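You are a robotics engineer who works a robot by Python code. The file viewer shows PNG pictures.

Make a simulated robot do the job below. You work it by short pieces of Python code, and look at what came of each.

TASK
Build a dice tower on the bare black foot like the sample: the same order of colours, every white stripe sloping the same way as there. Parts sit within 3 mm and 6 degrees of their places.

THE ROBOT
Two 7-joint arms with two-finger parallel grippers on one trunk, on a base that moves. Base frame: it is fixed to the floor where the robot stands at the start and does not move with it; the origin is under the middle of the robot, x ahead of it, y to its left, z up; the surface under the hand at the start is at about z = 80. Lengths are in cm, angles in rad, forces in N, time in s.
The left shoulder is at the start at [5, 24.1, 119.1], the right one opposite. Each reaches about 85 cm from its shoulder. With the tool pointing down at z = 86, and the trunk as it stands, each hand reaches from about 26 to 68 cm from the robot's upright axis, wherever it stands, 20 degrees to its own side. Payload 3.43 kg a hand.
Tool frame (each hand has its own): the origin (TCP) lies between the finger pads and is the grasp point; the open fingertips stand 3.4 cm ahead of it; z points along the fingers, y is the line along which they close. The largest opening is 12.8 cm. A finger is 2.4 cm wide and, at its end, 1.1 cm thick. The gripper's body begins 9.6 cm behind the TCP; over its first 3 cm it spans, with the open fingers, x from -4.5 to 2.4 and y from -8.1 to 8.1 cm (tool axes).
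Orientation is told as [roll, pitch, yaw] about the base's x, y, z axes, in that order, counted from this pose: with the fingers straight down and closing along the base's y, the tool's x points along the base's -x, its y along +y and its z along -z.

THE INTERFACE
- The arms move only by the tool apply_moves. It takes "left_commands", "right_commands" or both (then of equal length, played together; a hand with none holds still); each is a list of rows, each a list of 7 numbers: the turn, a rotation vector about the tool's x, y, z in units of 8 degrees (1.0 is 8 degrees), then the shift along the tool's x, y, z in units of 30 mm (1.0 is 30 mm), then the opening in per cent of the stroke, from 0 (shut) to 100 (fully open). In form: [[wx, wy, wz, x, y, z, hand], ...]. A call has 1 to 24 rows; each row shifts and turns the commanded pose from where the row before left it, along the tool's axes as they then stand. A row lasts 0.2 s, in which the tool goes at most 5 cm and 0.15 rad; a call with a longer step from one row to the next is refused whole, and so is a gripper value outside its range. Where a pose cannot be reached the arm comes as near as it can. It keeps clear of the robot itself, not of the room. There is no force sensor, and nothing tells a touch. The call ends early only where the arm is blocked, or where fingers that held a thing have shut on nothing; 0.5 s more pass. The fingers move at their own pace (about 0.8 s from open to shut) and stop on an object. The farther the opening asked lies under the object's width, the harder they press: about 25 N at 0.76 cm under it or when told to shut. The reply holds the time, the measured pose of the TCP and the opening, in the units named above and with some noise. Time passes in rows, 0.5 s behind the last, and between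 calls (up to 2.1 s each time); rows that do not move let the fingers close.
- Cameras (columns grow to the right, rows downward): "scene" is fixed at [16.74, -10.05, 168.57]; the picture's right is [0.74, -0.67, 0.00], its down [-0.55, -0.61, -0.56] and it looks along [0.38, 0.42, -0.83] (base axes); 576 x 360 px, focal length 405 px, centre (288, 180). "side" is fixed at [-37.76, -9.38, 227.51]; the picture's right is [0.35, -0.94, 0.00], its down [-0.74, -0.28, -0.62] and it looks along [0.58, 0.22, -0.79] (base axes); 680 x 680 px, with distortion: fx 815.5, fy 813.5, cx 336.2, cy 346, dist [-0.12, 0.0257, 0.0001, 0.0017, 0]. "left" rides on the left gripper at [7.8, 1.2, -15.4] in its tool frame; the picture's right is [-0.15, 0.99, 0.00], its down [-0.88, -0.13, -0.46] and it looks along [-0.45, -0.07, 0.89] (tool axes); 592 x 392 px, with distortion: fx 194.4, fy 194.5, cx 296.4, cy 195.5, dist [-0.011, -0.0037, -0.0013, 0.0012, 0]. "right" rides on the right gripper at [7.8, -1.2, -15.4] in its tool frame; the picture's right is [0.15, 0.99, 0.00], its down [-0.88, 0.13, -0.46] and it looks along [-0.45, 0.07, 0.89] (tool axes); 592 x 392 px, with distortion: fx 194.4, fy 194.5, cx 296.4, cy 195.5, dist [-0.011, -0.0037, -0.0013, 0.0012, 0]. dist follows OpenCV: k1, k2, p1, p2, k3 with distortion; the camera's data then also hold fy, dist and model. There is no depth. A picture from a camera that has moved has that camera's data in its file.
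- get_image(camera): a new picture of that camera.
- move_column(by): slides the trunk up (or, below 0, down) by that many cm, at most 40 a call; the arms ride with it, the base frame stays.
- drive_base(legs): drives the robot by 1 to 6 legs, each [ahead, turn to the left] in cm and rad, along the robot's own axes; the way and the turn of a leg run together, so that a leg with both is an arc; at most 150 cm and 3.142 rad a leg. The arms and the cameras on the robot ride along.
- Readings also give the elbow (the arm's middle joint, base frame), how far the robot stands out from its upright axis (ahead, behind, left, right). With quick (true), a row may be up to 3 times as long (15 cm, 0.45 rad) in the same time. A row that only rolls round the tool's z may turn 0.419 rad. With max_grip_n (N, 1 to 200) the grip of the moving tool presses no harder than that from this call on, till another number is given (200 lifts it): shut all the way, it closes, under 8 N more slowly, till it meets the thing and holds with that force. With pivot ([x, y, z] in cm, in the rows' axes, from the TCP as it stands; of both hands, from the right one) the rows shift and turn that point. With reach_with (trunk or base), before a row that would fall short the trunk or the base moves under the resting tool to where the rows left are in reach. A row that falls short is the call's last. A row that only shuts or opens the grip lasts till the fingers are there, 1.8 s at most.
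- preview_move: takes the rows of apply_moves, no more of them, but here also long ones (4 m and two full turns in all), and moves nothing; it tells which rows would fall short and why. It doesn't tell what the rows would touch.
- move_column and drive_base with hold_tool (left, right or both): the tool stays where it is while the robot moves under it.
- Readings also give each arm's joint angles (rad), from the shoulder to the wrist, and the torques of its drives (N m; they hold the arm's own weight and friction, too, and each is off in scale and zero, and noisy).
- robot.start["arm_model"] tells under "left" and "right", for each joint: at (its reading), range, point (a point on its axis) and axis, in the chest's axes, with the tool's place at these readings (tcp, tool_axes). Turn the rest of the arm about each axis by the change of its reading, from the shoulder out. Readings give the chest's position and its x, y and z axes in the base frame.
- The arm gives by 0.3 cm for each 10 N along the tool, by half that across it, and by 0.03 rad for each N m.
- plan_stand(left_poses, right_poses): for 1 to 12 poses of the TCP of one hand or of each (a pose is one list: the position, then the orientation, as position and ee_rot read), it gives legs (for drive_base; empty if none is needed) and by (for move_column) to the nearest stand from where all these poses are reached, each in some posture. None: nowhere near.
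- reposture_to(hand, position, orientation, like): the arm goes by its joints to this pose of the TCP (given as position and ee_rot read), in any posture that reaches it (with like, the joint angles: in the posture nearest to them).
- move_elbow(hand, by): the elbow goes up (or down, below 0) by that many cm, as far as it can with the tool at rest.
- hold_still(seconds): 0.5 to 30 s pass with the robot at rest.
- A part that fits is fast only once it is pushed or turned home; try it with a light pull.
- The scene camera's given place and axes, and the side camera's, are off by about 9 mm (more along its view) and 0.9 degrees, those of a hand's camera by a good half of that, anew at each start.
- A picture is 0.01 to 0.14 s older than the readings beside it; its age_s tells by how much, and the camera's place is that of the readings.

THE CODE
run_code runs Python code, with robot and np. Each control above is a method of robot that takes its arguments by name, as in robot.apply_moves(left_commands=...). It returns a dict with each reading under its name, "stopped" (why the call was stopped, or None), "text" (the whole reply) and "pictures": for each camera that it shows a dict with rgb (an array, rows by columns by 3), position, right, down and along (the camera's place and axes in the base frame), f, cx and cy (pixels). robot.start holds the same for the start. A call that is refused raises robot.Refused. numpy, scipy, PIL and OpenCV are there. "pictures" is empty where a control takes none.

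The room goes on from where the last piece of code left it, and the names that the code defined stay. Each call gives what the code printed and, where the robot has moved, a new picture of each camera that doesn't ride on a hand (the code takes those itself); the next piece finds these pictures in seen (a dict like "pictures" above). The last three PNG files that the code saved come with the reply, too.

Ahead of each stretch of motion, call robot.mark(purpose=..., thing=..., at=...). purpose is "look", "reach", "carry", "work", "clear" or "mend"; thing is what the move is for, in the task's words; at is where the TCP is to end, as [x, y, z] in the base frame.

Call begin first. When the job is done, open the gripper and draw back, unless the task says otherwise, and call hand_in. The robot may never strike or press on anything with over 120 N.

Request:
begin()

```text
The code runs in /workdir/runs/start0.
time: 0.0
left_position: [31.43, 34.91, 110.24]
left_ee_rot: [0.001, -0.001, 0.001]
left_gripper_width: 12.78
left_joint angles: [0.033, 2.039, 0.272, 2.168, 2.126, -1.543, 0.648]
left_joint torques: [5.7, 7.69, 4.91, -2.86, 0.04, -0.03, -0.01]
left_elbow: [6.42, 51.45, 133.35]
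right_position: [37.21, 2.76, 114.89]
right_ee_rot: [-0.001, 0.001, 0.001]
right_gripper_width: 12.8
right_joint angles: [2.035, 0.14, -1.477, 1.559, -1.108, 1.723, -1.663]
right_joint torques: [12.39, 1.19, 6.72, -3.29, -0.09, 0.0, -0.08]
right_elbow: [32.54, -26.51, 133.07]
trunk travel left (down, up): [-36.2, 3.9]
robot x, y, heading: [-0.06, 0.19, -0.001]
stands out: [41.7, 28.0, 58.9, 31.8]
chest position: [-0.05, 0.06, 119.2]
chest axes: [[1.0, 0.0, 0.0], [0.0, 1.0, 0.0], [0.0, 0.0, 1.0]]
at 0 s; pictures: scene, side
```

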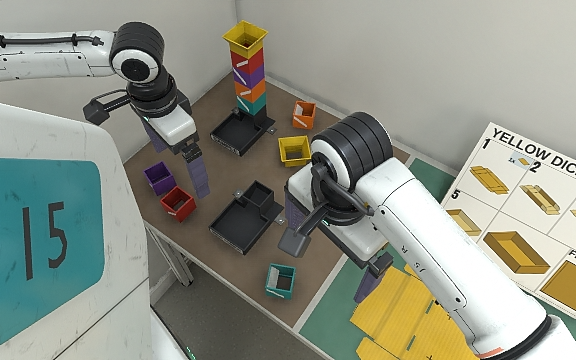

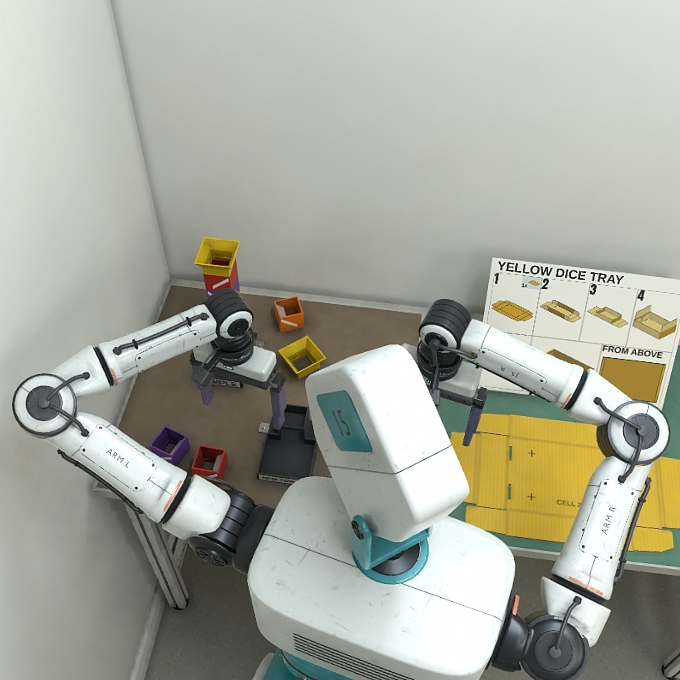

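```python
from PIL import Image
import cv2
print(robot.start.keys())
P={}
for c in ['scene','side','left','right']:
    r=robot.get_image(camera=c)
    P[c]=r['pictures'][c]
    print(c,{k:v for k,v in P[c].items() if k!='rgb'})
def save(name,im,box=None,s=1):
    if box is not None:
        im=im[box[1]:box[3],box[0]:box[2]]
    im=cv2.resize(np.ascontiguousarray(im),None,fx=s,fy=s,interpolation=cv2.INTER_CUBIC)
    Image.fromarray(im).save(name)
save('a.png',P['scene']['rgb'],(120,0,360,320),4)
save('b.png',P['left']['rgb'],None,2)
save('c.png',P['right']['rgb'],None,2)
print(robot.start['arm_model'])
```

```text
dict_keys(['stopped', 'text', 'time', 'left_position', 'left_ee_rot', 'left_gripper_width', 'left_joint angles', 'left_joint torques', 'left_elbow', 'right_position', 'right_ee_rot', 'right_gripper_width', 'right_joint angles', 'right_joint torques', 'right_elbow', 'trunk travel left (down, up)', 'robot x, y, heading', 'stands out', 'chest position', 'chest axes', 'pictures', 'arm_model'])
scene {'position': array([ 16.74, -10.05, 168.57]), 'right': array([ 0.743 , -0.6693,  0.    ]), 'down': array([-0.5535, -0.6145, -0.5622]), 'along': array([ 0.3763,  0.4177, -0.827 ]), 'f': 405.3, 'cx': 288.0, 'cy': 180.0, 'age_s': 0.027}
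side {'position': array([-37.76,  -9.38, 227.51]), 'right': array([ 0.3529, -0.9357,  0.    ]), 'down': array([-0.7353, -0.2773, -0.6184]), 'along': array([ 0.5786,  0.2182, -0.7859]), 'f': 815.5, 'cx': 336.2, 'cy': 346.0, 'fy': 813.5, 'dist': array([-1.20e-01,  2.57e-02,  1.00e-04,  1.70e-03,  0.00e+00]), 'model': 'radial', 'age_s': 0.038}
left {'position': array([ 23.64,  35.86, 125.71]), 'right': array([0.1455, 0.9893, 0.001 ]), 'down': array([ 0.8803, -0.13  ,  0.4562]), 'along': array([ 0.4514, -0.0655, -0.8899]), 'f': 194.4, 'cx': 296.4, 'cy': 195.5, 'fy': 194.5, 'dist': array([-0.011 , -0.0037, -0.0013,  0.0012,  0.    ]), 'model': 'radial', 'age_s': 0.043}
right {'position': array([ 29.29,   1.6 , 130.44]), 'right': array([-1.447e-01,  9.895e-01,  5.000e-04]), 'down': array([0.8806, 0.1286, 0.456 ]), 'along': array([ 0.4511,  0.0664, -0.8901]), 'f': 194.4, 'cx': 296.4, 'cy': 195.5, 'fy': 194.5, 'dist': array([-0.011 , -0.0037, -0.0013,  0.0012,  0.    ]), 'model': 'radial', 'age_s': 0.026}
{'left': {'at': [0.03351, 2.03942, 0.27314, 2.16822, 2.12564, -1.54235, 0.64717], 'range': [[-1.15192, 2.96706], [-0.40143, 2.56563], [-2.56563, 2.56563], [0.03491, 2.51327], [-2.86234, 2.86234], [-2.00713, 2.00713], [-3.00197, 3.00197]], 'point': [[5.0, 17.68, 0.0], [5.0, 24.12, 0.0], [4.86, 32.41, 4.2], [6.44, 51.53, 14.54], [15.14, 47.08, 15.32], [31.41, 34.79, 14.74], [31.41, 34.79, 9.24]], 'axis': [[0.0, -1.0, 0.0], [0.9994, 0.0, 0.0336], [0.0152, -0.8922, -0.4514], [0.2984, 0.4349, -0.8496], [-0.7975, 0.6026, 0.0284], [-0.6028, -0.7979, 0.0], [0.0, 0.0, 1.0]], 'slides': [False, False, False, False, False, False, False], 'tcp': [31.41, 34.79, -8.86], 'tool_axes': [[-1.0, -0.0001, 0.0], [-0.0001, 1.0, 0.0], [0.0, 0.0, -1.0]]}, 'right': {'at': [2.03523, 0.1391, -1.47672, 1.55823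, -1.10759, 1.72194, -1.66417], 'range': [[-1.15192, 2.96706], [-0.40143, 2.56563], [-2.56563, 2.56563], [0.03491, 2.51327], [-2.86234, 2.86234], [-2.00713, 2.00713], [-3.00197, 3.00197]], 'point': [[5.0, -17.67, 0.0], [5.0, -24.11, 0.0], [13.23, -25.4, 4.13], [32.61, -26.44, 14.04], [35.27, -17.29, 16.38], [37.15, 2.78, 19.47], [37.15, 2.79, 13.97]], 'axis': [[0.0, -1.0, 0.0], [0.448, 0.0, -0.894], [0.8854, -0.1386, 0.4436], [-0.4576, -0.0931, 0.8843], [0.0923, 0.9842, 0.1514], [-0.9956, 0.0934, -0.0002], [0.0003, 0.0008, -1.0]], 'slides': [False, False, False, False, False, False, False], 'tcp': [37.16, 2.8, -4.13], 'tool_axes': [[-1.0, 0.0002, -0.0003], [0.0002, 1.0, 0.0008], [0.0003, 0.0008, -1.0]]}}
at 0 s; pictures: a.png, b.png, c.png
```

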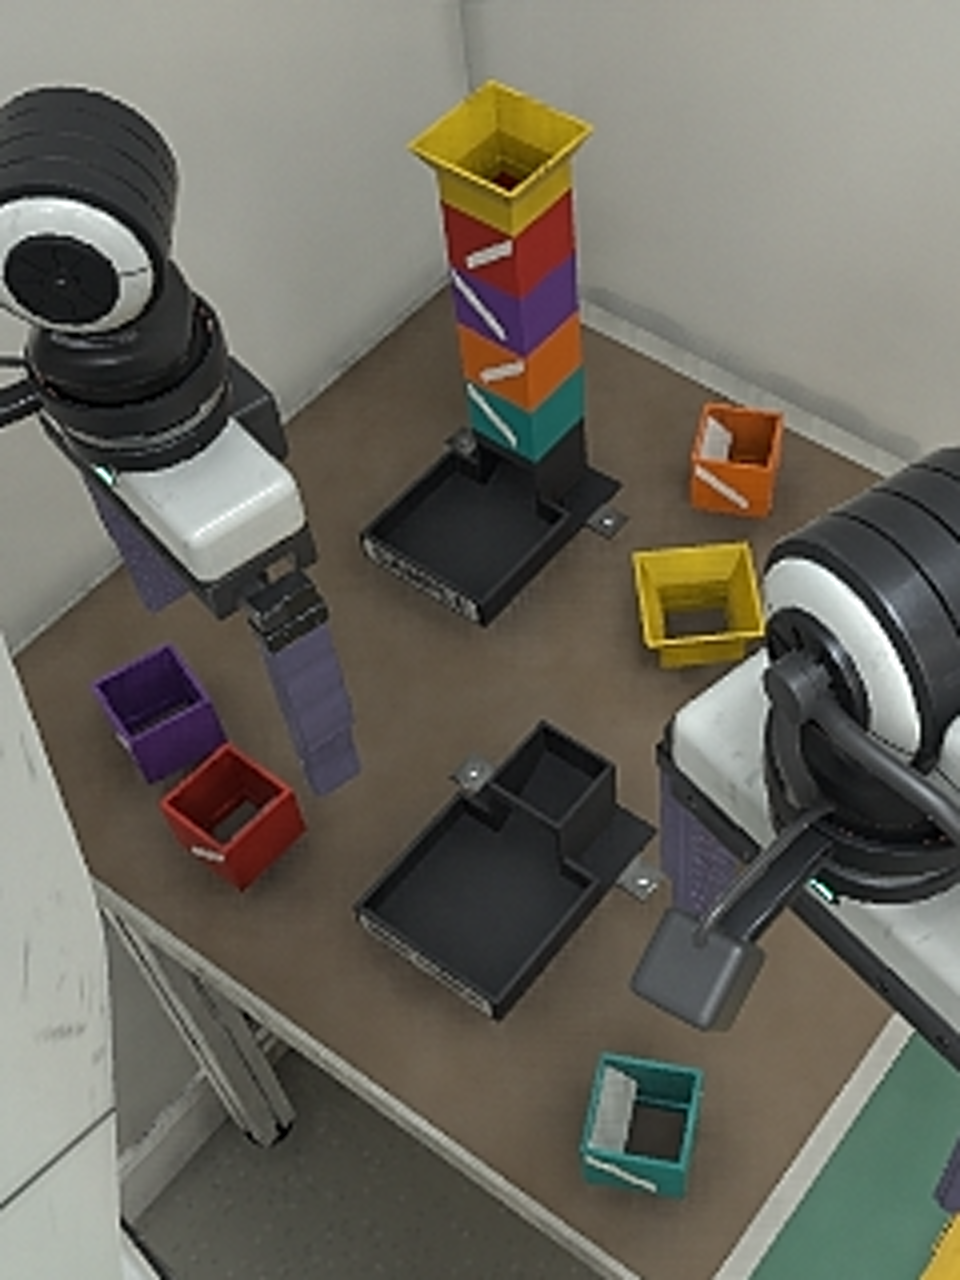

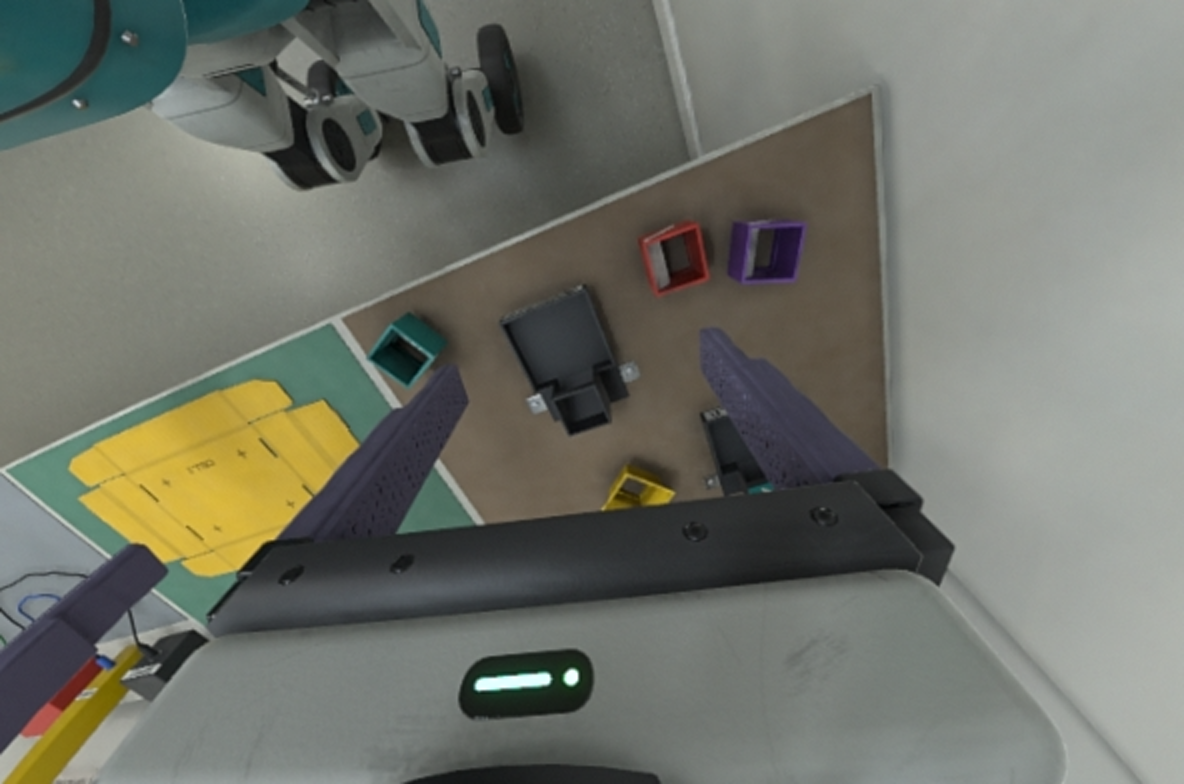

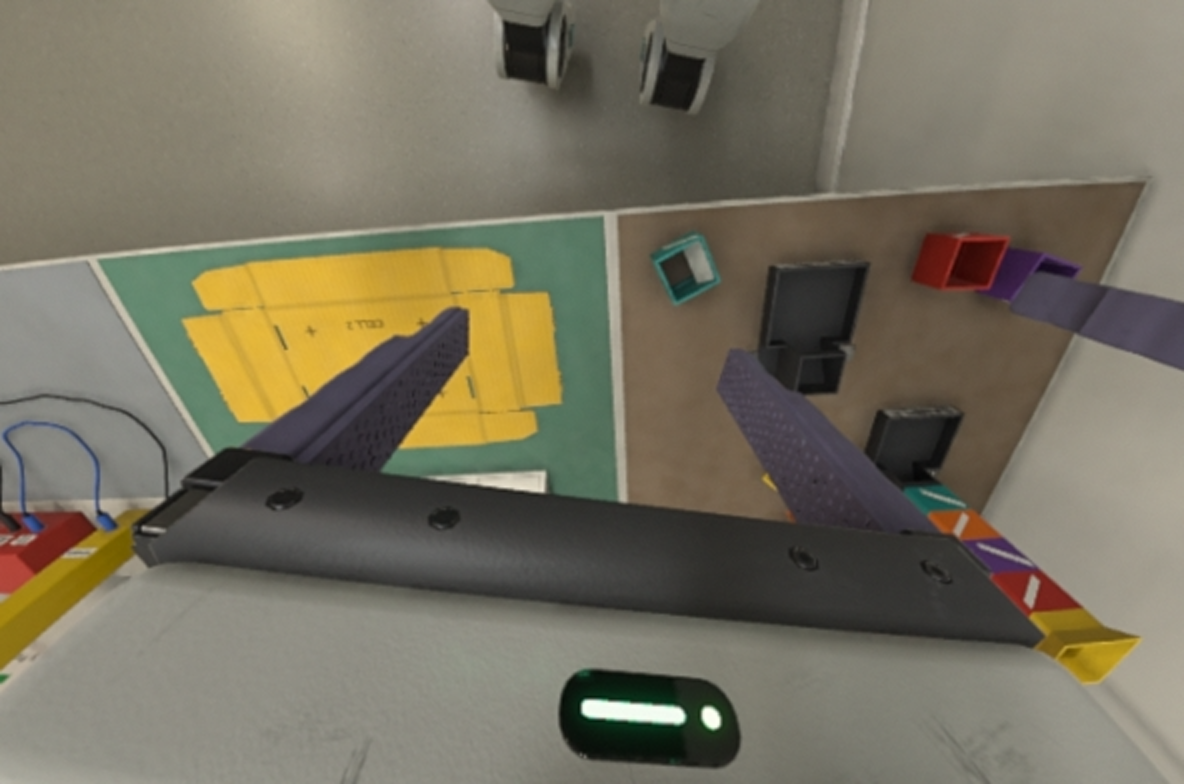

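```python
def grab(c,n=6):
    ims=[];ps=[]
    for i in range(n):
        r=robot.get_image(camera=c); p=r['pictures'][c]; ims.append(p['rgb'].astype(np.float32)); ps.append(p)
    p=dict(p); p['rgbf']=np.mean(ims,0); p['rgb']=np.clip(p['rgbf']+.5,0,255).astype(np.uint8)
    for k in ['position','right','down','along']:
        p[k]=np.mean([q[k] for q in ps],0)
    p['r']=r
    return p
for c in ['scene','side','left','right']:
    P[c]=grab(c)
print(P['right']['r']['text'])
P0=dict(P)
save('a.png',P['scene']['rgb'],(200,10,330,175),8)
save('b.png',P['scene']['rgb'],(135,150,305,310),7)
save('c.png',P['side']['rgb'],(140,225,340,495),5)
```

```text
taken
at 0 s; pictures: a.png, b.png, c.png
```

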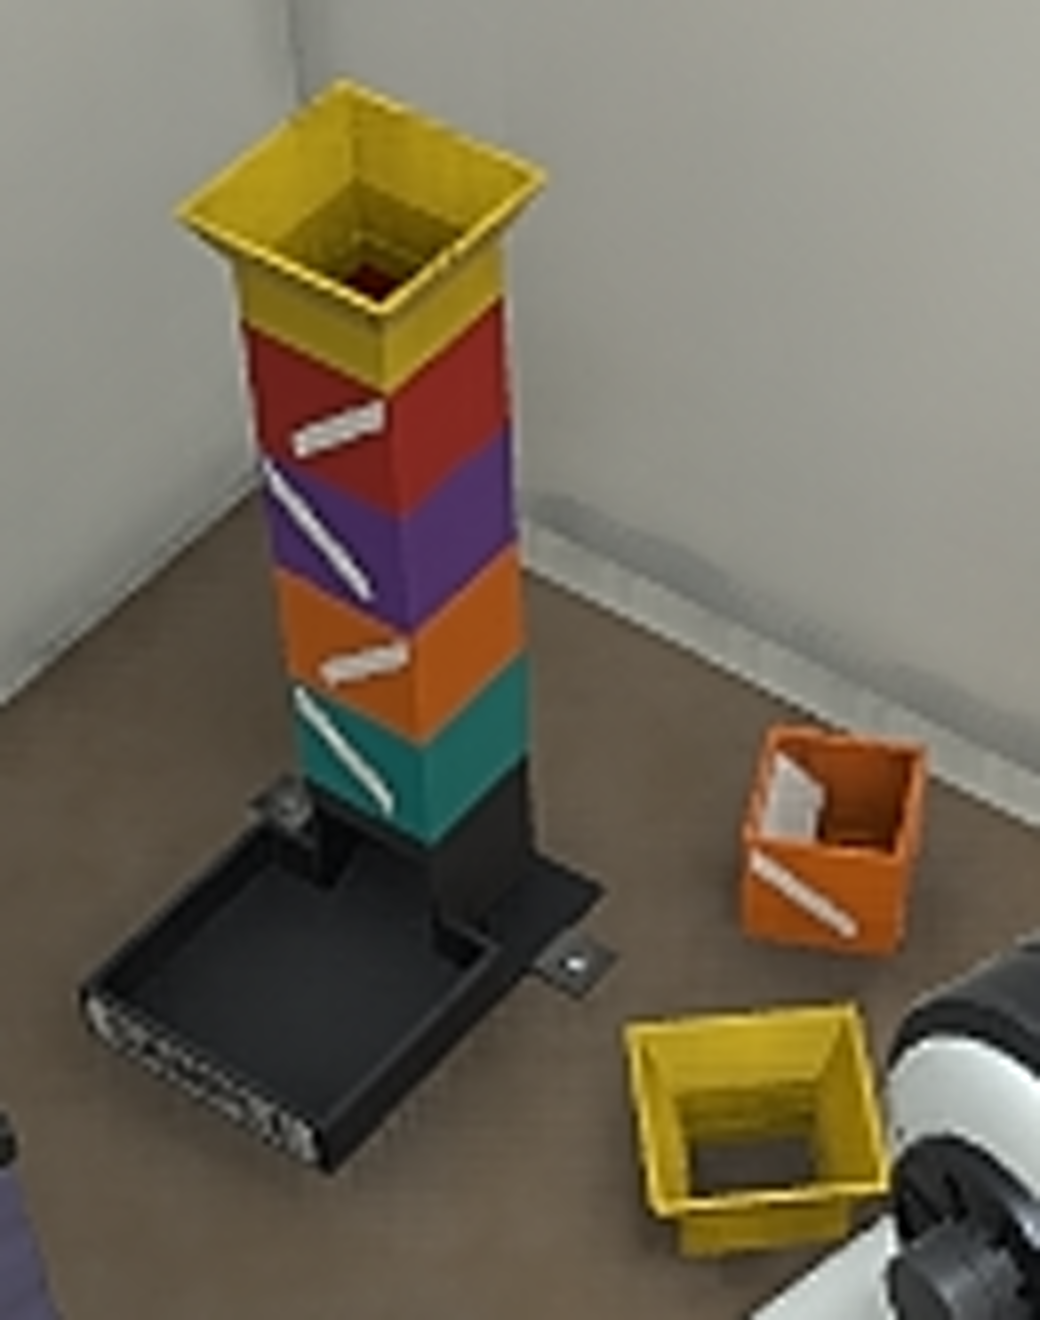

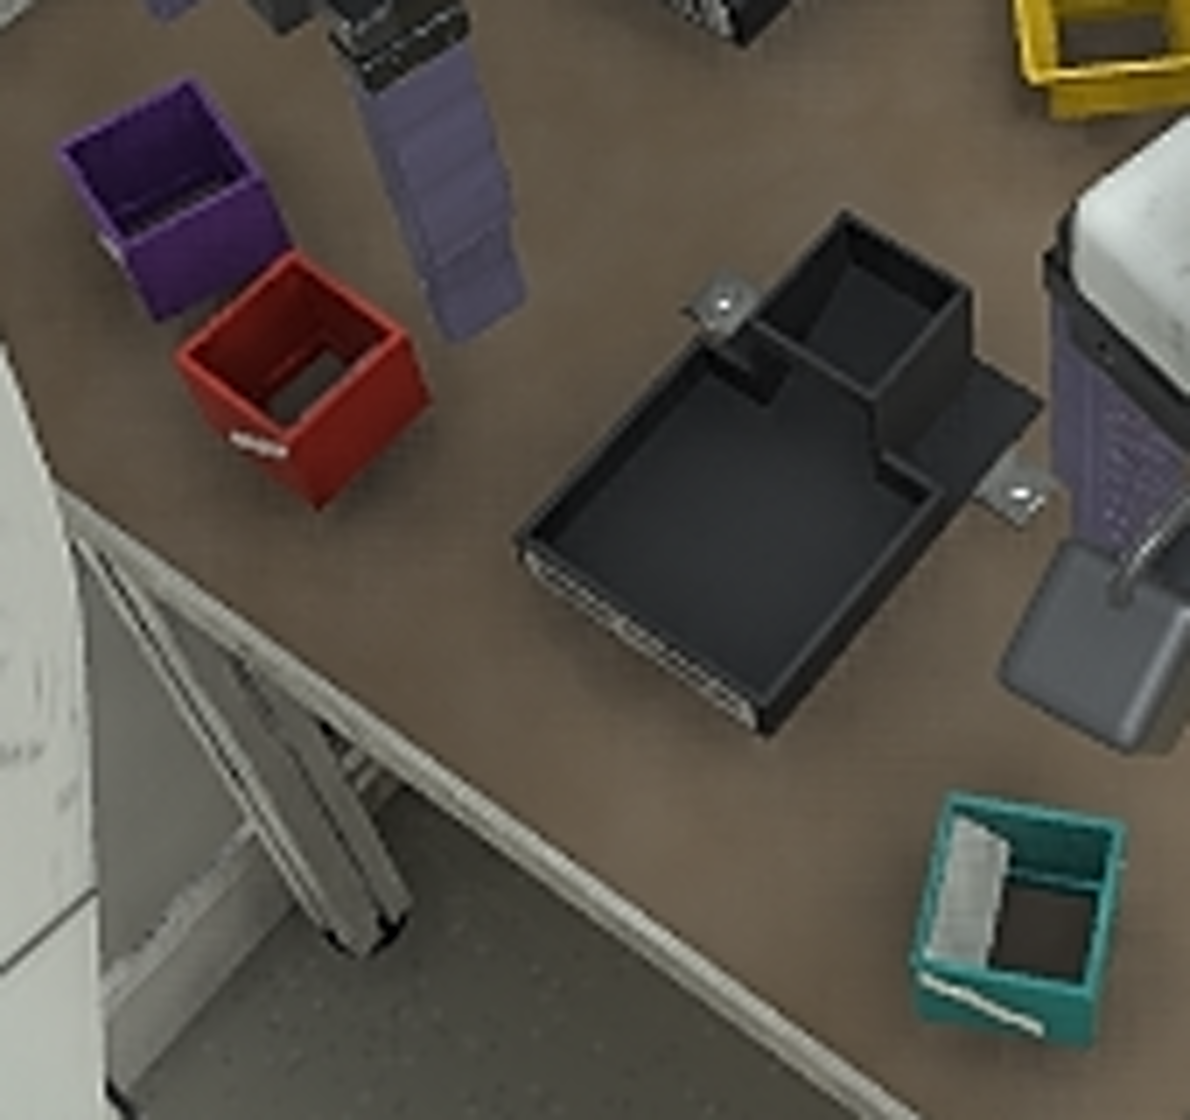

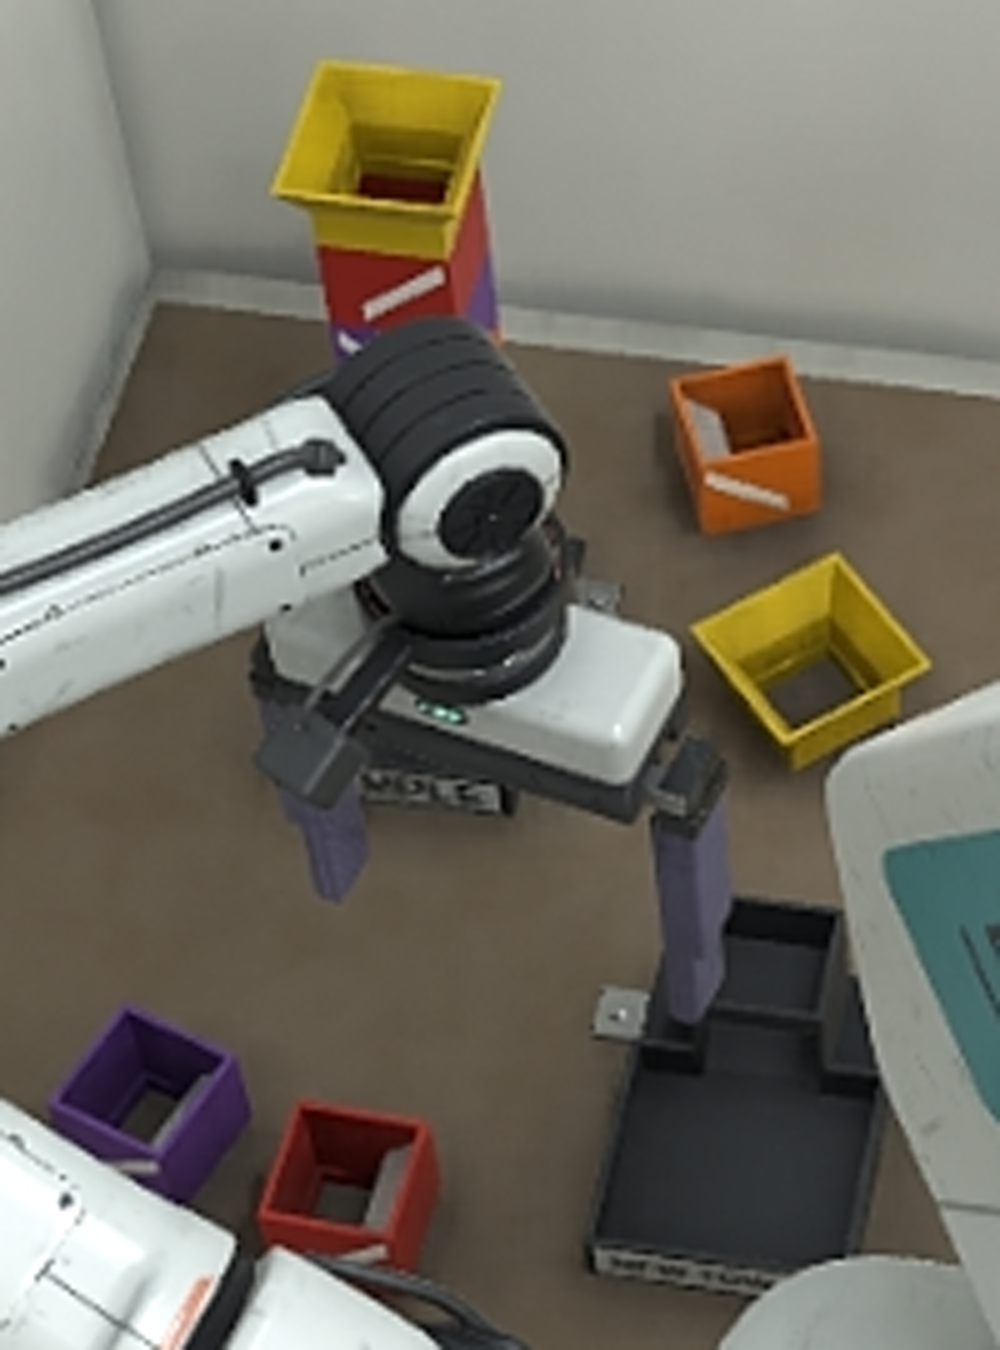

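```python
save('a.png',P['left']['rgb'],(175,95,415,265),6)
save('b.png',P['right']['rgb'],(315,100,575,350),5)
```

```text
at 0 s; pictures: a.png, b.png
```

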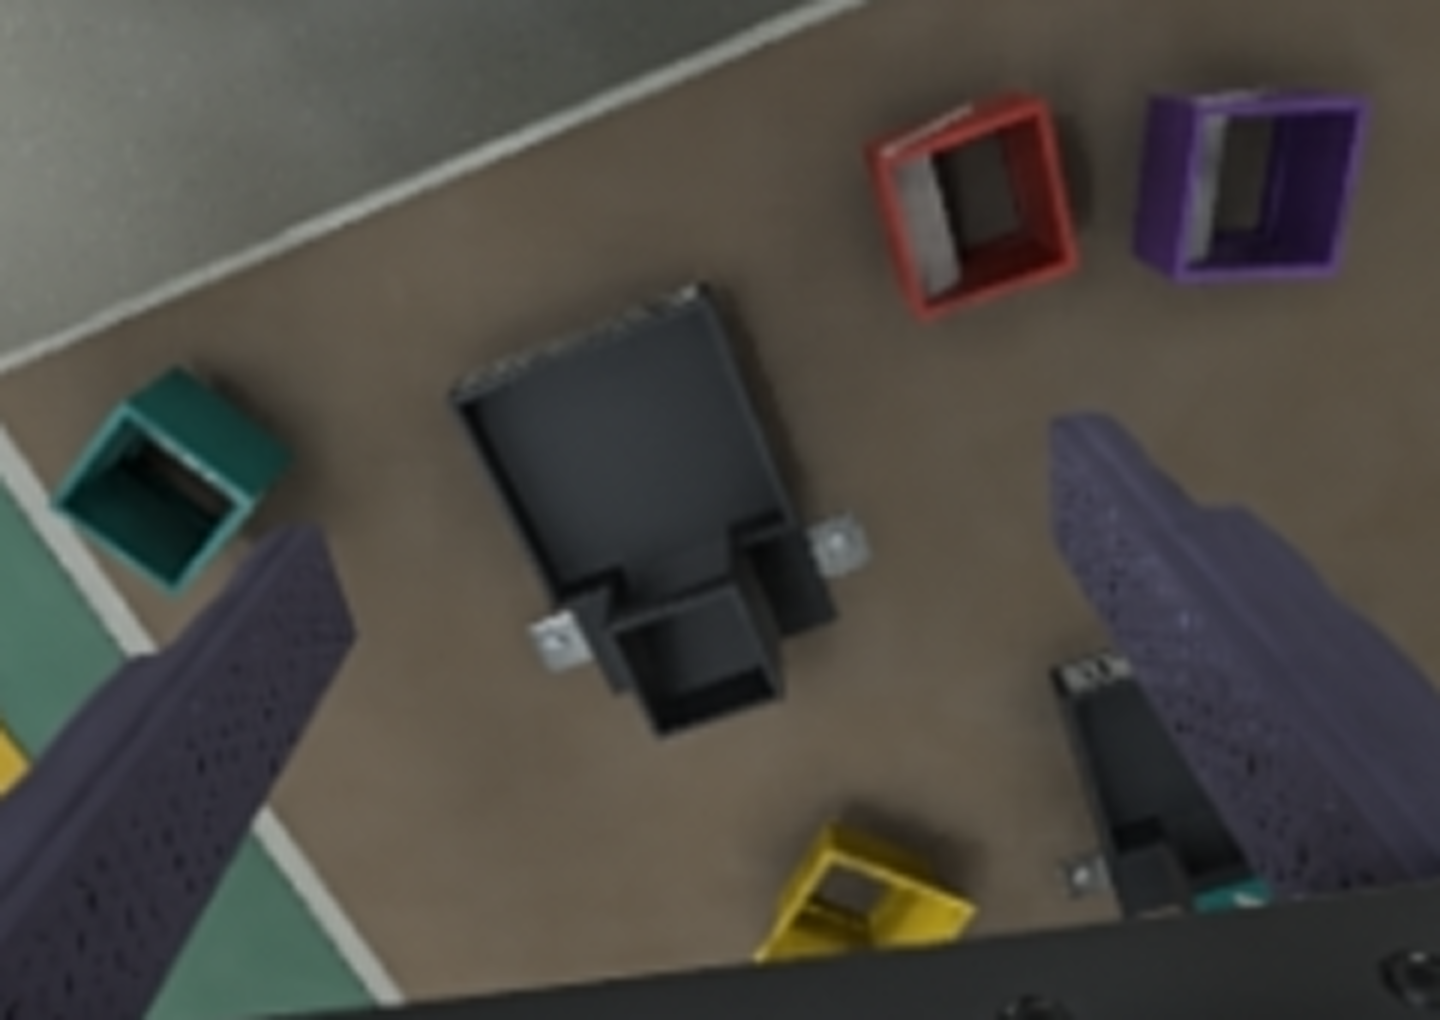

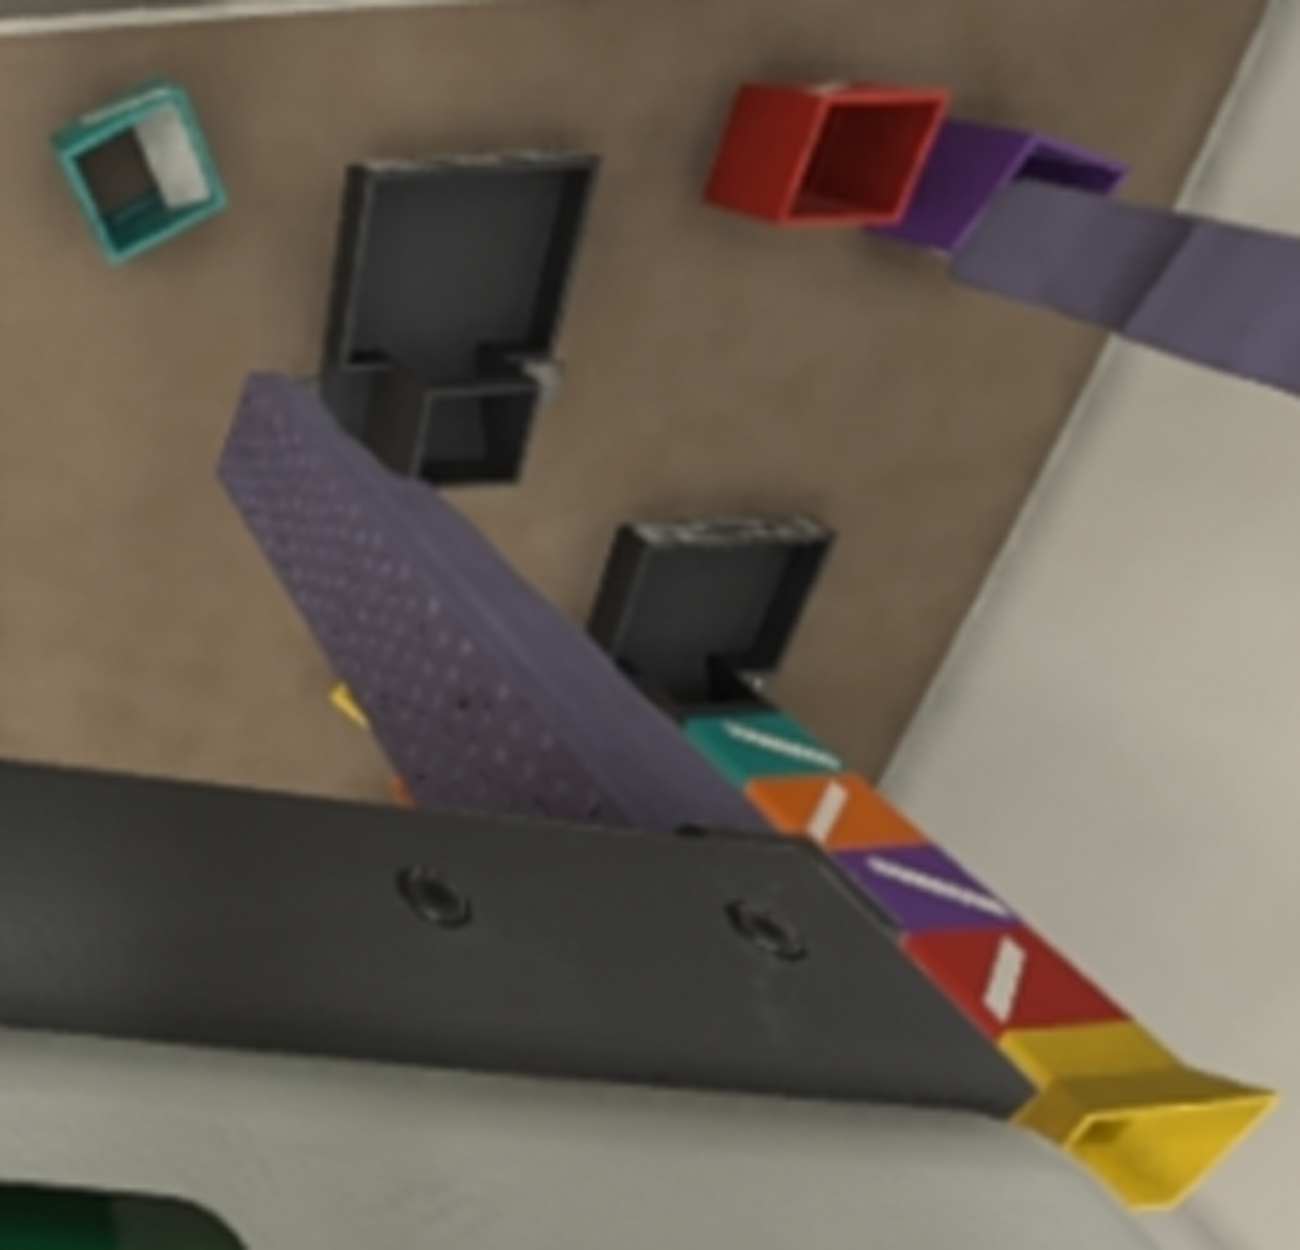

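```python
from scipy.spatial.transform import Rotation as Rot
from scipy.optimize import least_squares
def camR(p):
    R=np.stack([p['right'],p['down'],p['along']],1); u,s,vt=np.linalg.svd(R); return u@vt
def campose(p,d=None):
    R=camR(p); t=np.array(p['position'],float)
    if d is not None:
        t=t+R@d[:3]; R=R@Rot.from_rotvec(d[3:6]).as_matrix()
    return R,t
def proj(p,X,d=None):
    R,t=campose(p,d); Y=(np.atleast_2d(X)-t)@R
    x=Y[:,0]/Y[:,2]; y=Y[:,1]/Y[:,2]
    if 'dist' in p:
        k1,k2,p1,p2,k3=p['dist']; r2=x*x+y*y; g=1+k1*r2+k2*r2**2+k3*r2**3
        x,y=x*g+2*p1*x*y+p2*(r2+2*x*x), y*g+p1*(r2+2*y*y)+2*p2*x*y
    return np.stack([p['f']*x+p['cx'],p.get('fy',p['f'])*y+p['cy']],1)
def ray(p,uv,d=None):
    R,t=campose(p,d)
    K=np.array([[p['f'],0,p['cx']],[0,p.get('fy',p['f']),p['cy']],[0,0,1]])
    n=cv2.undistortPoints(np.array(uv,float).reshape(-1,1,2),K,np.array(p.get('dist',np.zeros(5)))).reshape(-1,2)
    return t,np.c_[n,np.ones(len(n))]@R.T
def onz(p,uv,z,d=None):
    t,v=ray(p,uv,d); return t+v*((z-t[2])/v[:,2])[:,None]
def cv(pts,b,s): return np.array(pts,float)/s+np.array(b)-0.5
sb=lambda q:cv(q,(135,150),7); sa=lambda q:cv(q,(200,10),8); sc=lambda q:cv(q,(140,225),5); sl=lambda q:cv(q,(175,95),6); sr=lambda q:cv(q,(315,100),5)
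obs=[('scene','purple',sb([(190,80),(265,178),(122,252),(57,152)])),
('scene','red',sb([(298,252),(407,328),(288,440),(176,357)])),
('scene','foot',sb([(845,209),(970,288),(872,402),(747,320)])),
('scene','teal',sb([(948,792),(1127,819),(1103,992),(915,963)])),
('scene','orange',sa([(768,727),(928,745),(908,858),(742,838)])),
('scene','yellow',sa([(622,1025),(857,1003),(893,1189),(655,1214)])),
('scene','syel',sa([(343,78),(548,175),(383,315),(174,212)])),
('side','syel',sc([(321,61),(501,80),(458,209),(272,192)])),
('side','orange',sc([(670,381),(787,356),(816,439),(696,466)])),
('side','yellow',sc([(836,553),(932,664),(790,745),(691,630)])),
('side','purple',sc([(129,1006),(234,1056),(158,1160),(49,1107)])),
('side','red',sc([(300,1101),(428,1118),(392,1238),(258,1218)])),
('side','foot',sc([(843,909),(822,1024)])),
('left','red',sl([(873,160),(1042,100),(1079,268),(922,322)])),
('left','purple',sl([(1195,105),(1372,97),(1337,277),(1172,281)])),
('left','teal',sl([(127,403),(256,495),(176,595),(52,505)])),
('left','foot',sl([(608,627),(738,582),(785,695),(660,740)])),
('right','teal',sr([(55,148),(180,90),(229,208),(112,265)])),
('right','red',sr([(823,95),(951,91),(904,222),(779,225)])),
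('right','foot',sr([(424,387),(541,383),(520,485)])),
]
np.set_printoptions(precision=2,suppress=True,linewidth=150)
for c,n,uv in obs:
    X=onz(P[c],uv,112 if n=='syel' else 86)
    print(c,n,X.mean(0),np.linalg.norm(X-np.roll(X,1,0),axis=1),np.degrees(np.arctan2(*(X[1]-X[0])[[1,0]]))%90)
```

```text
scene purple [31.49 55.05 86.  ] [5.28 5.53 5.48 5.3 ] 86.22365027117631
scene red [30.9  45.54 86.  ] [5.52 5.24 5.55 5.4 ] 11.477563170946382
scene foot [46.27 33.84 86.  ] [5.59 5.56 5.57 5.49] 11.512300836283003
scene teal [36.58 14.29 86.  ] [5.48 5.59 5.47 5.67] 38.92319407614272
scene orange [73.87 46.65 86.  ] [5.45 5.72 5.48 5.79] 39.05174455084693
scene yellow [62.29 38.15 86.  ] [7.91 7.87 7.84 7.66] 54.94901636119946
scene syel [ 61.79  54.41 112.  ] [7.53 7.54 7.46 7.52] 11.252434498961449
side syel [ 61.42  53.42 112.  ] [7.48 7.52 7.3  7.52] 11.855582493105615
side orange [73.34 44.37 86.  ] [5.35 5.59 5.3  5.65] 36.69875047367694
side yellow [61.71 36.16 86.  ] [7.66 7.61 7.5  7.76] 55.4024098351271
side purple [31.28 53.28 86.  ] [5.57 5.23 5.55 5.37] 83.32956493185524
side red [30.59 43.76 86.  ] [5.56 5.34 5.63 5.51] 12.343026024332403
side foot [46.54 29.08 86.  ] [5.73 5.73] 13.208159512087917
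left red [30.79 43.01 86.  ] [5.54 5.49 5.48 5.41] 10.444574557819735
left purple [31.45 52.36 86.  ] [5.45 5.54 5.56 5.52] 84.21347965309042
left teal [36.43 12.55 86.  ] [5.35 5.25 5.61 5.3 ] 40.16606772273485
left foot [46.06 31.27 86.  ] [5.53 5.38 5.35 5.47] 12.669271500063275
right teal [35.51 13.04 86.  ] [5.96 5.69 5.7  5.65] 32.9440810789191
right red [29.93 44.6  86.  ] [5.59 5.65 5.66 5.83] 10.66531141139481
right foot [44.26 33.37 86.  ] [8.32 5.73 5.67] 10.397413183645625
at 0 s; pictures: none, as the robot has not moved
```

```python
SG=np.array([[1,1],[1,-1],[-1,-1],[-1,1]])
def sq(x,y,z,a,w,w2=None):
    c,s=np.cos(a),np.sin(a); L=SG*np.array([w,w if w2 is None else w2])/2
    return np.c_[x+c*L[:,0]-s*L[:,1],y+s*L[:,0]+c*L[:,1],np.full(4,z)]
obs2=obs+[('scene','purple_b',sb([(160,322)])),('scene','red_b',sb([(320,508),(431,400)])),('scene','teal_b',sb([(1090,1048),(918,1025)])),
('scene','orange_b',sa([(898,955),(742,938)])),('side','orange_b',sc([(704,534),(820,510)])),
('left','teal_b',sl([(178,365),(294,458)])),('left','purple_b',sl([(1152,97),(1133,256)])),('right','red_b',sr([(742,85),(704,203)])),
('scene','s4',sa([(390,395),(503,297),(243,318)])),('scene','s3',sa([(402,518),(510,422),(260,447)])),('scene','s2',sa([(412,637),(519,542),(276,570)])),
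('scene','s1',sa([(422,745),(526,652),(292,680)])),('scene','s0',sa([(430,848),(530,757),(305,780)])),
('right','s4',sr([(1000,1037),(1132,1022)])),('right','s3',sr([(903,934),(1022,924)])),('right','s2',sr([(928,845)])),('right','s1',sr([(745,781),(852,773)])),('right','s0',sr([(683,720),(785,712)])),
('side','s4',sc([(316,243),(447,258)])),('scene','yellow_b',sa([(682,1258)])),('side','yellow_b',sc([(795,773)]))]
init=dict(z0=80,h=5.5,w=5.5,zf=85.5,hy=5.5,wy=7.6)
for n,v in dict(purple=(31.4,53,-6),red=(30.7,43.7,11),foot=(46.2,32.3,12),teal=(36.4,13.2,39),orange=(73.5,45.5,38),yellow=(62,37,55),syel=(61.6,54,12)).items():
    init[n+'x'],init[n+'y'],init[n+'a']=v[0],v[1],np.radians(v[2])
keys=list(init); cams=['scene','side','left','right']
def model(n,q):
    if n[0]=='s' and n[1].isdigit(): return sq(q['syelx'],q['syely'],q['zf']+int(n[1])*q['h'],q['syela'],q['w'])
    b=n.endswith('_b'); n=n.replace('_b','')
    z=q['z0'] if b else {'foot':q['zf'],'yellow':q['z0']+q['hy'],'syel':q['zf']+4*q['h']+q['hy']}.get(n,q['z0']+q['h'])
    if n not in('foot','syel'): z+=q['sp']
    return sq(q[n+'x'],q[n+'y'],z,q[n+'a'],q['wy'] if (n in('yellow','syel') and not b) else q['w'])
def res(v):
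    q=dict(zip(keys,v)); q['sp']=0; D=v[len(keys):].reshape(4,6); out=[]
    for c,n,uv in obs2:
        pr=proj(P[c],model(n,q),D[cams.index(c)])
        for k,u in enumerate(uv):
            out+=list((pr[assoc[(c,n,k)]]-u)/0.4)
    out+=list((D/np.array([[.5,.5,.8,.009,.009,.009]]*2+[[.3,.3,.45,.005,.005,.005]]*2)).ravel())
    return np.array(out)
assoc={}
q=dict(init);q['sp']=0
for c,n,uv in obs2:
    pr=proj(P[c],model(n,q))
    for k,u in enumerate(uv): assoc[(c,n,k)]=np.argmin(np.linalg.norm(pr-u,axis=1))
s=least_squares(res,np.r_[[init[k] for k in keys],np.zeros(24)],loss='soft_l1')
Q=dict(zip(keys,s.x)); Q['sp']=0; D=dict(zip(cams,s.x[len(keys):].reshape(4,6)))
sd=np.sqrt(np.diag(np.linalg.inv(s.jac.T@s.jac)))
for k,e in zip(keys,sd): print(k,round(np.degrees(Q[k]) if k.endswith('a') else Q[k],2),round(e,3))
for c in cams: print(c,D[c][:3],np.degrees(D[c][3:]))
r=res(s.x); print(np.sqrt(np.mean(r**2)),np.abs(r).max())
```

```text
z0 81.95 0.762
h 4.79 0.053
w 5.47 0.059
zf 87.22 0.719
hy 3.99 0.074
wy 7.63 0.09
purplex 30.99 0.363
purpley 52.9 0.56
purplea -6.12 0.009
redx 30.31 0.345
redy 43.51 0.473
reda 11.04 0.008
footx 45.36 0.416
footy 31.62 0.386
foota 12.59 0.009
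tealx 35.87 0.348
tealy 12.65 0.3
teala 37.9 0.01
orangex 72.75 0.671
orangey 44.38 0.531
orangea 37.51 0.012
yellowx 61.78 0.566
yellowy 36.49 0.455
yellowa 55.77 0.009
syelx 62.59 0.573
syely 54.49 0.585
syela 12.28 0.007
scene [ 0.55  0.93 -0.57] [-0.19  0.09  0.15]
side [0.06 0.27 0.85] [ 0.14 -0.11 -0.35]
left [ 0.41 -0.04 -1.22] [ 0.07 -0.2   0.19]
right [-0.03  0.09  0.1 ] [-0.41 -0.2  -0.24]
5.146622339862628 49.54966528503263
at 0 s; pictures: none, as the robot has not moved
```

```python
for it in range(2):
    for c,n,uv in obs2:
        pr=proj(P[c],model(n,Q),D[c])
        for k,u in enumerate(uv):
            assoc[(c,n,k)]=np.argmin(np.linalg.norm(pr-u,axis=1))
    s=least_squares(res,s.x,loss='soft_l1')
    Q=dict(zip(keys,s.x)); Q['sp']=0; D=dict(zip(cams,s.x[len(keys):].reshape(4,6)))
for c,n,uv in obs2:
    pr=proj(P[c],model(n,Q),D[c])
    for k,u in enumerate(uv):
        e=pr[assoc[(c,n,k)]]-u
        if np.linalg.norm(e)>0.8: print(c,n,k,e)
sd=np.sqrt(np.diag(np.linalg.inv(s.jac.T@s.jac)))
for k,e in zip(keys,sd): print(k,round(np.degrees(Q[k]) if k.endswith('a') else Q[k],2),round(e,3))
for c in cams: print(c,D[c][:3],np.degrees(D[c][3:]))
r=res(s.x); print(np.sqrt(np.mean(r**2)),np.abs(r).max())
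```

```text
scene purple 0 [ 0.54 -0.65]
scene red 0 [-0.91 -0.47]
scene teal 2 [-1.04  0.29]
side yellow 2 [-0.84  0.02]
side purple 0 [-0.74 -0.43]
right teal 0 [0.9  1.44]
right teal 2 [-0.72 -0.71]
scene teal_b 1 [ 0.29 -1.49]
right s4 0 [ 0.38 -0.78]
right s0 1 [-0.82  0.35]
z0 81.87 0.749
h 4.78 0.051
w 5.48 0.057
zf 87.19 0.709
hy 4.0 0.073
wy 7.63 0.087
purplex 31.03 0.361
purpley 52.84 0.518
purplea -6.08 0.01
redx 30.35 0.342
redy 43.43 0.436
reda 11.1 0.008
footx 45.4 0.405
footy 31.54 0.356
foota 12.65 0.009
tealx 35.95 0.34
tealy 12.58 0.286
teala 37.96 0.01
orangex 72.81 0.647
orangey 44.31 0.495
orangea 37.62 0.012
yellowx 61.84 0.546
yellowy 36.42 0.423
yellowa 55.88 0.009
syelx 62.59 0.555
syely 54.46 0.545
syela 12.46 0.007
scene [ 0.34  0.58 -0.66] [-0.41  0.26  0.01]
side [-0.09  0.24  0.86] [ 0.13 -0.03 -0.44]
left [ 0.31 -0.03 -1.14] [ 0.06 -0.14  0.16]
right [-0.09  0.1   0.17] [-0.46 -0.2  -0.33]
0.9043816455942736 3.7149493189117777
at 0 s; pictures: none, as the robot has not moved
```

```python
A0=np.radians(12.5); RT=Rot.from_euler('z',A0).as_matrix()
T=lambda X: np.atleast_2d(X)@RT
print('front edge',T(onz(P['scene'],sb([(60,510),(880,1120)]),81,D['scene'])))
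print('front edge L',T(onz(P['left'],np.array([(876,86),(340,312),(5,468)])/2,81,D['left'])))
print('left edge L',T(onz(P['left'],np.array([(890,440)])/2,81,D['left'])))
print('back',T(onz(P['side'],sc([(150,270),(990,365),(157,300),(990,398),(75,480)]),81,D['side'])))
print('wall floor',T(onz(P['left'],np.array([(655,0),(692,160)])/2,0,D['left'])))
print('leg foot',T(onz(P['scene'],sb([(365,950)]),0,D['scene'])))
print('wheels', onz(P['left'],np.array([(510,134),(440,166),(310,190)])/2,8,D['left']), onz(P['right'],np.array([(530,86),(680,112)])/2,8,D['right']))
for n in ['foot','syel','teal','orange','purple','red','yellow']: print(n,T([Q[n+'x'],Q[n+'y'],0]),np.degrees(Q[n+'a']-A0))
print(robot.plan_stand(left_poses=[[73,44.5,85,0,0,np.radians(127.6)],[45.5,31.6,112,0,0,.22],[30.4,43.4,85,0,0,.2],[31,53,85,0,0,-.1],[62,36.4,85,0,0,-.6]])['text'])
print(robot.plan_stand(left_poses=[[36,12.6,85,0,0,np.radians(38)],[45.5,31.6,92,0,0,.22]])['text'])
print(robot.preview_move(left_commands=[[0,0,-38/8,-4.5/3,-22.3/3,25/3,70]])['text'])
save('a.png',P['side']['rgb'],(0,340,680,680),2)
```

```text
front edge [[31.23 41.06 81.  ]
 [31.05  5.02 81.  ]]
front edge L [[ 31.56  58.81  81.  ]
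 [ 31.36  -2.64  81.  ]
 [ 31.8  -69.64  81.  ]]
left edge L [[74.79 58.54 81.  ]]
back [[90.13 59.15 81.  ]
 [90.12 17.5  81.  ]
 [88.24 58.26 81.  ]
 [88.04 17.19 81.  ]
 [76.52 58.94 81.  ]]
wall floor [[-3.46 59.58  0.  ]
 [32.87 59.31  0.  ]]
leg foot [[37.06 54.6   0.  ]]
wheels [[  6.64  17.13   8.  ]
 [ 10.77  -3.04   8.  ]
 [ 10.61 -40.31   8.  ]] [[  9.1  -18.33   8.  ]
 [  8.87  20.56   8.  ]]
foot [[51.15 20.97  0.  ]] 0.14607426999327094
syel [[72.89 39.62  0.  ]] -0.040305560832039476
teal [[37.82  4.5   0.  ]] 25.464035257215485
orange [[80.68 27.5   0.  ]] 25.116474600902098
purple [[41.73 44.87  0.  ]] -18.578095148538928
red [[39.03 35.83  0.  ]] -1.3974251087831582
yellow [[68.25 22.17  0.  ]] 43.375108302140156
legs: [[15.0, 0.0]]
by: 0.0
legs: [[0.0, -1.571], [7.5, 0.0], [0.0, 1.571]]
by: 0.0
left hand would fall short: row 1 (row 1: joint 1, 2 at its end (1 is at the shoulder); short by 4.4 cm and 0.087 rad; the last pose is in reach with the trunk moved by -30.0 cm; with reach_with the robot looks for a place from which the rows are in reach)
at 0 s; pictures: scene, side, a.png
```

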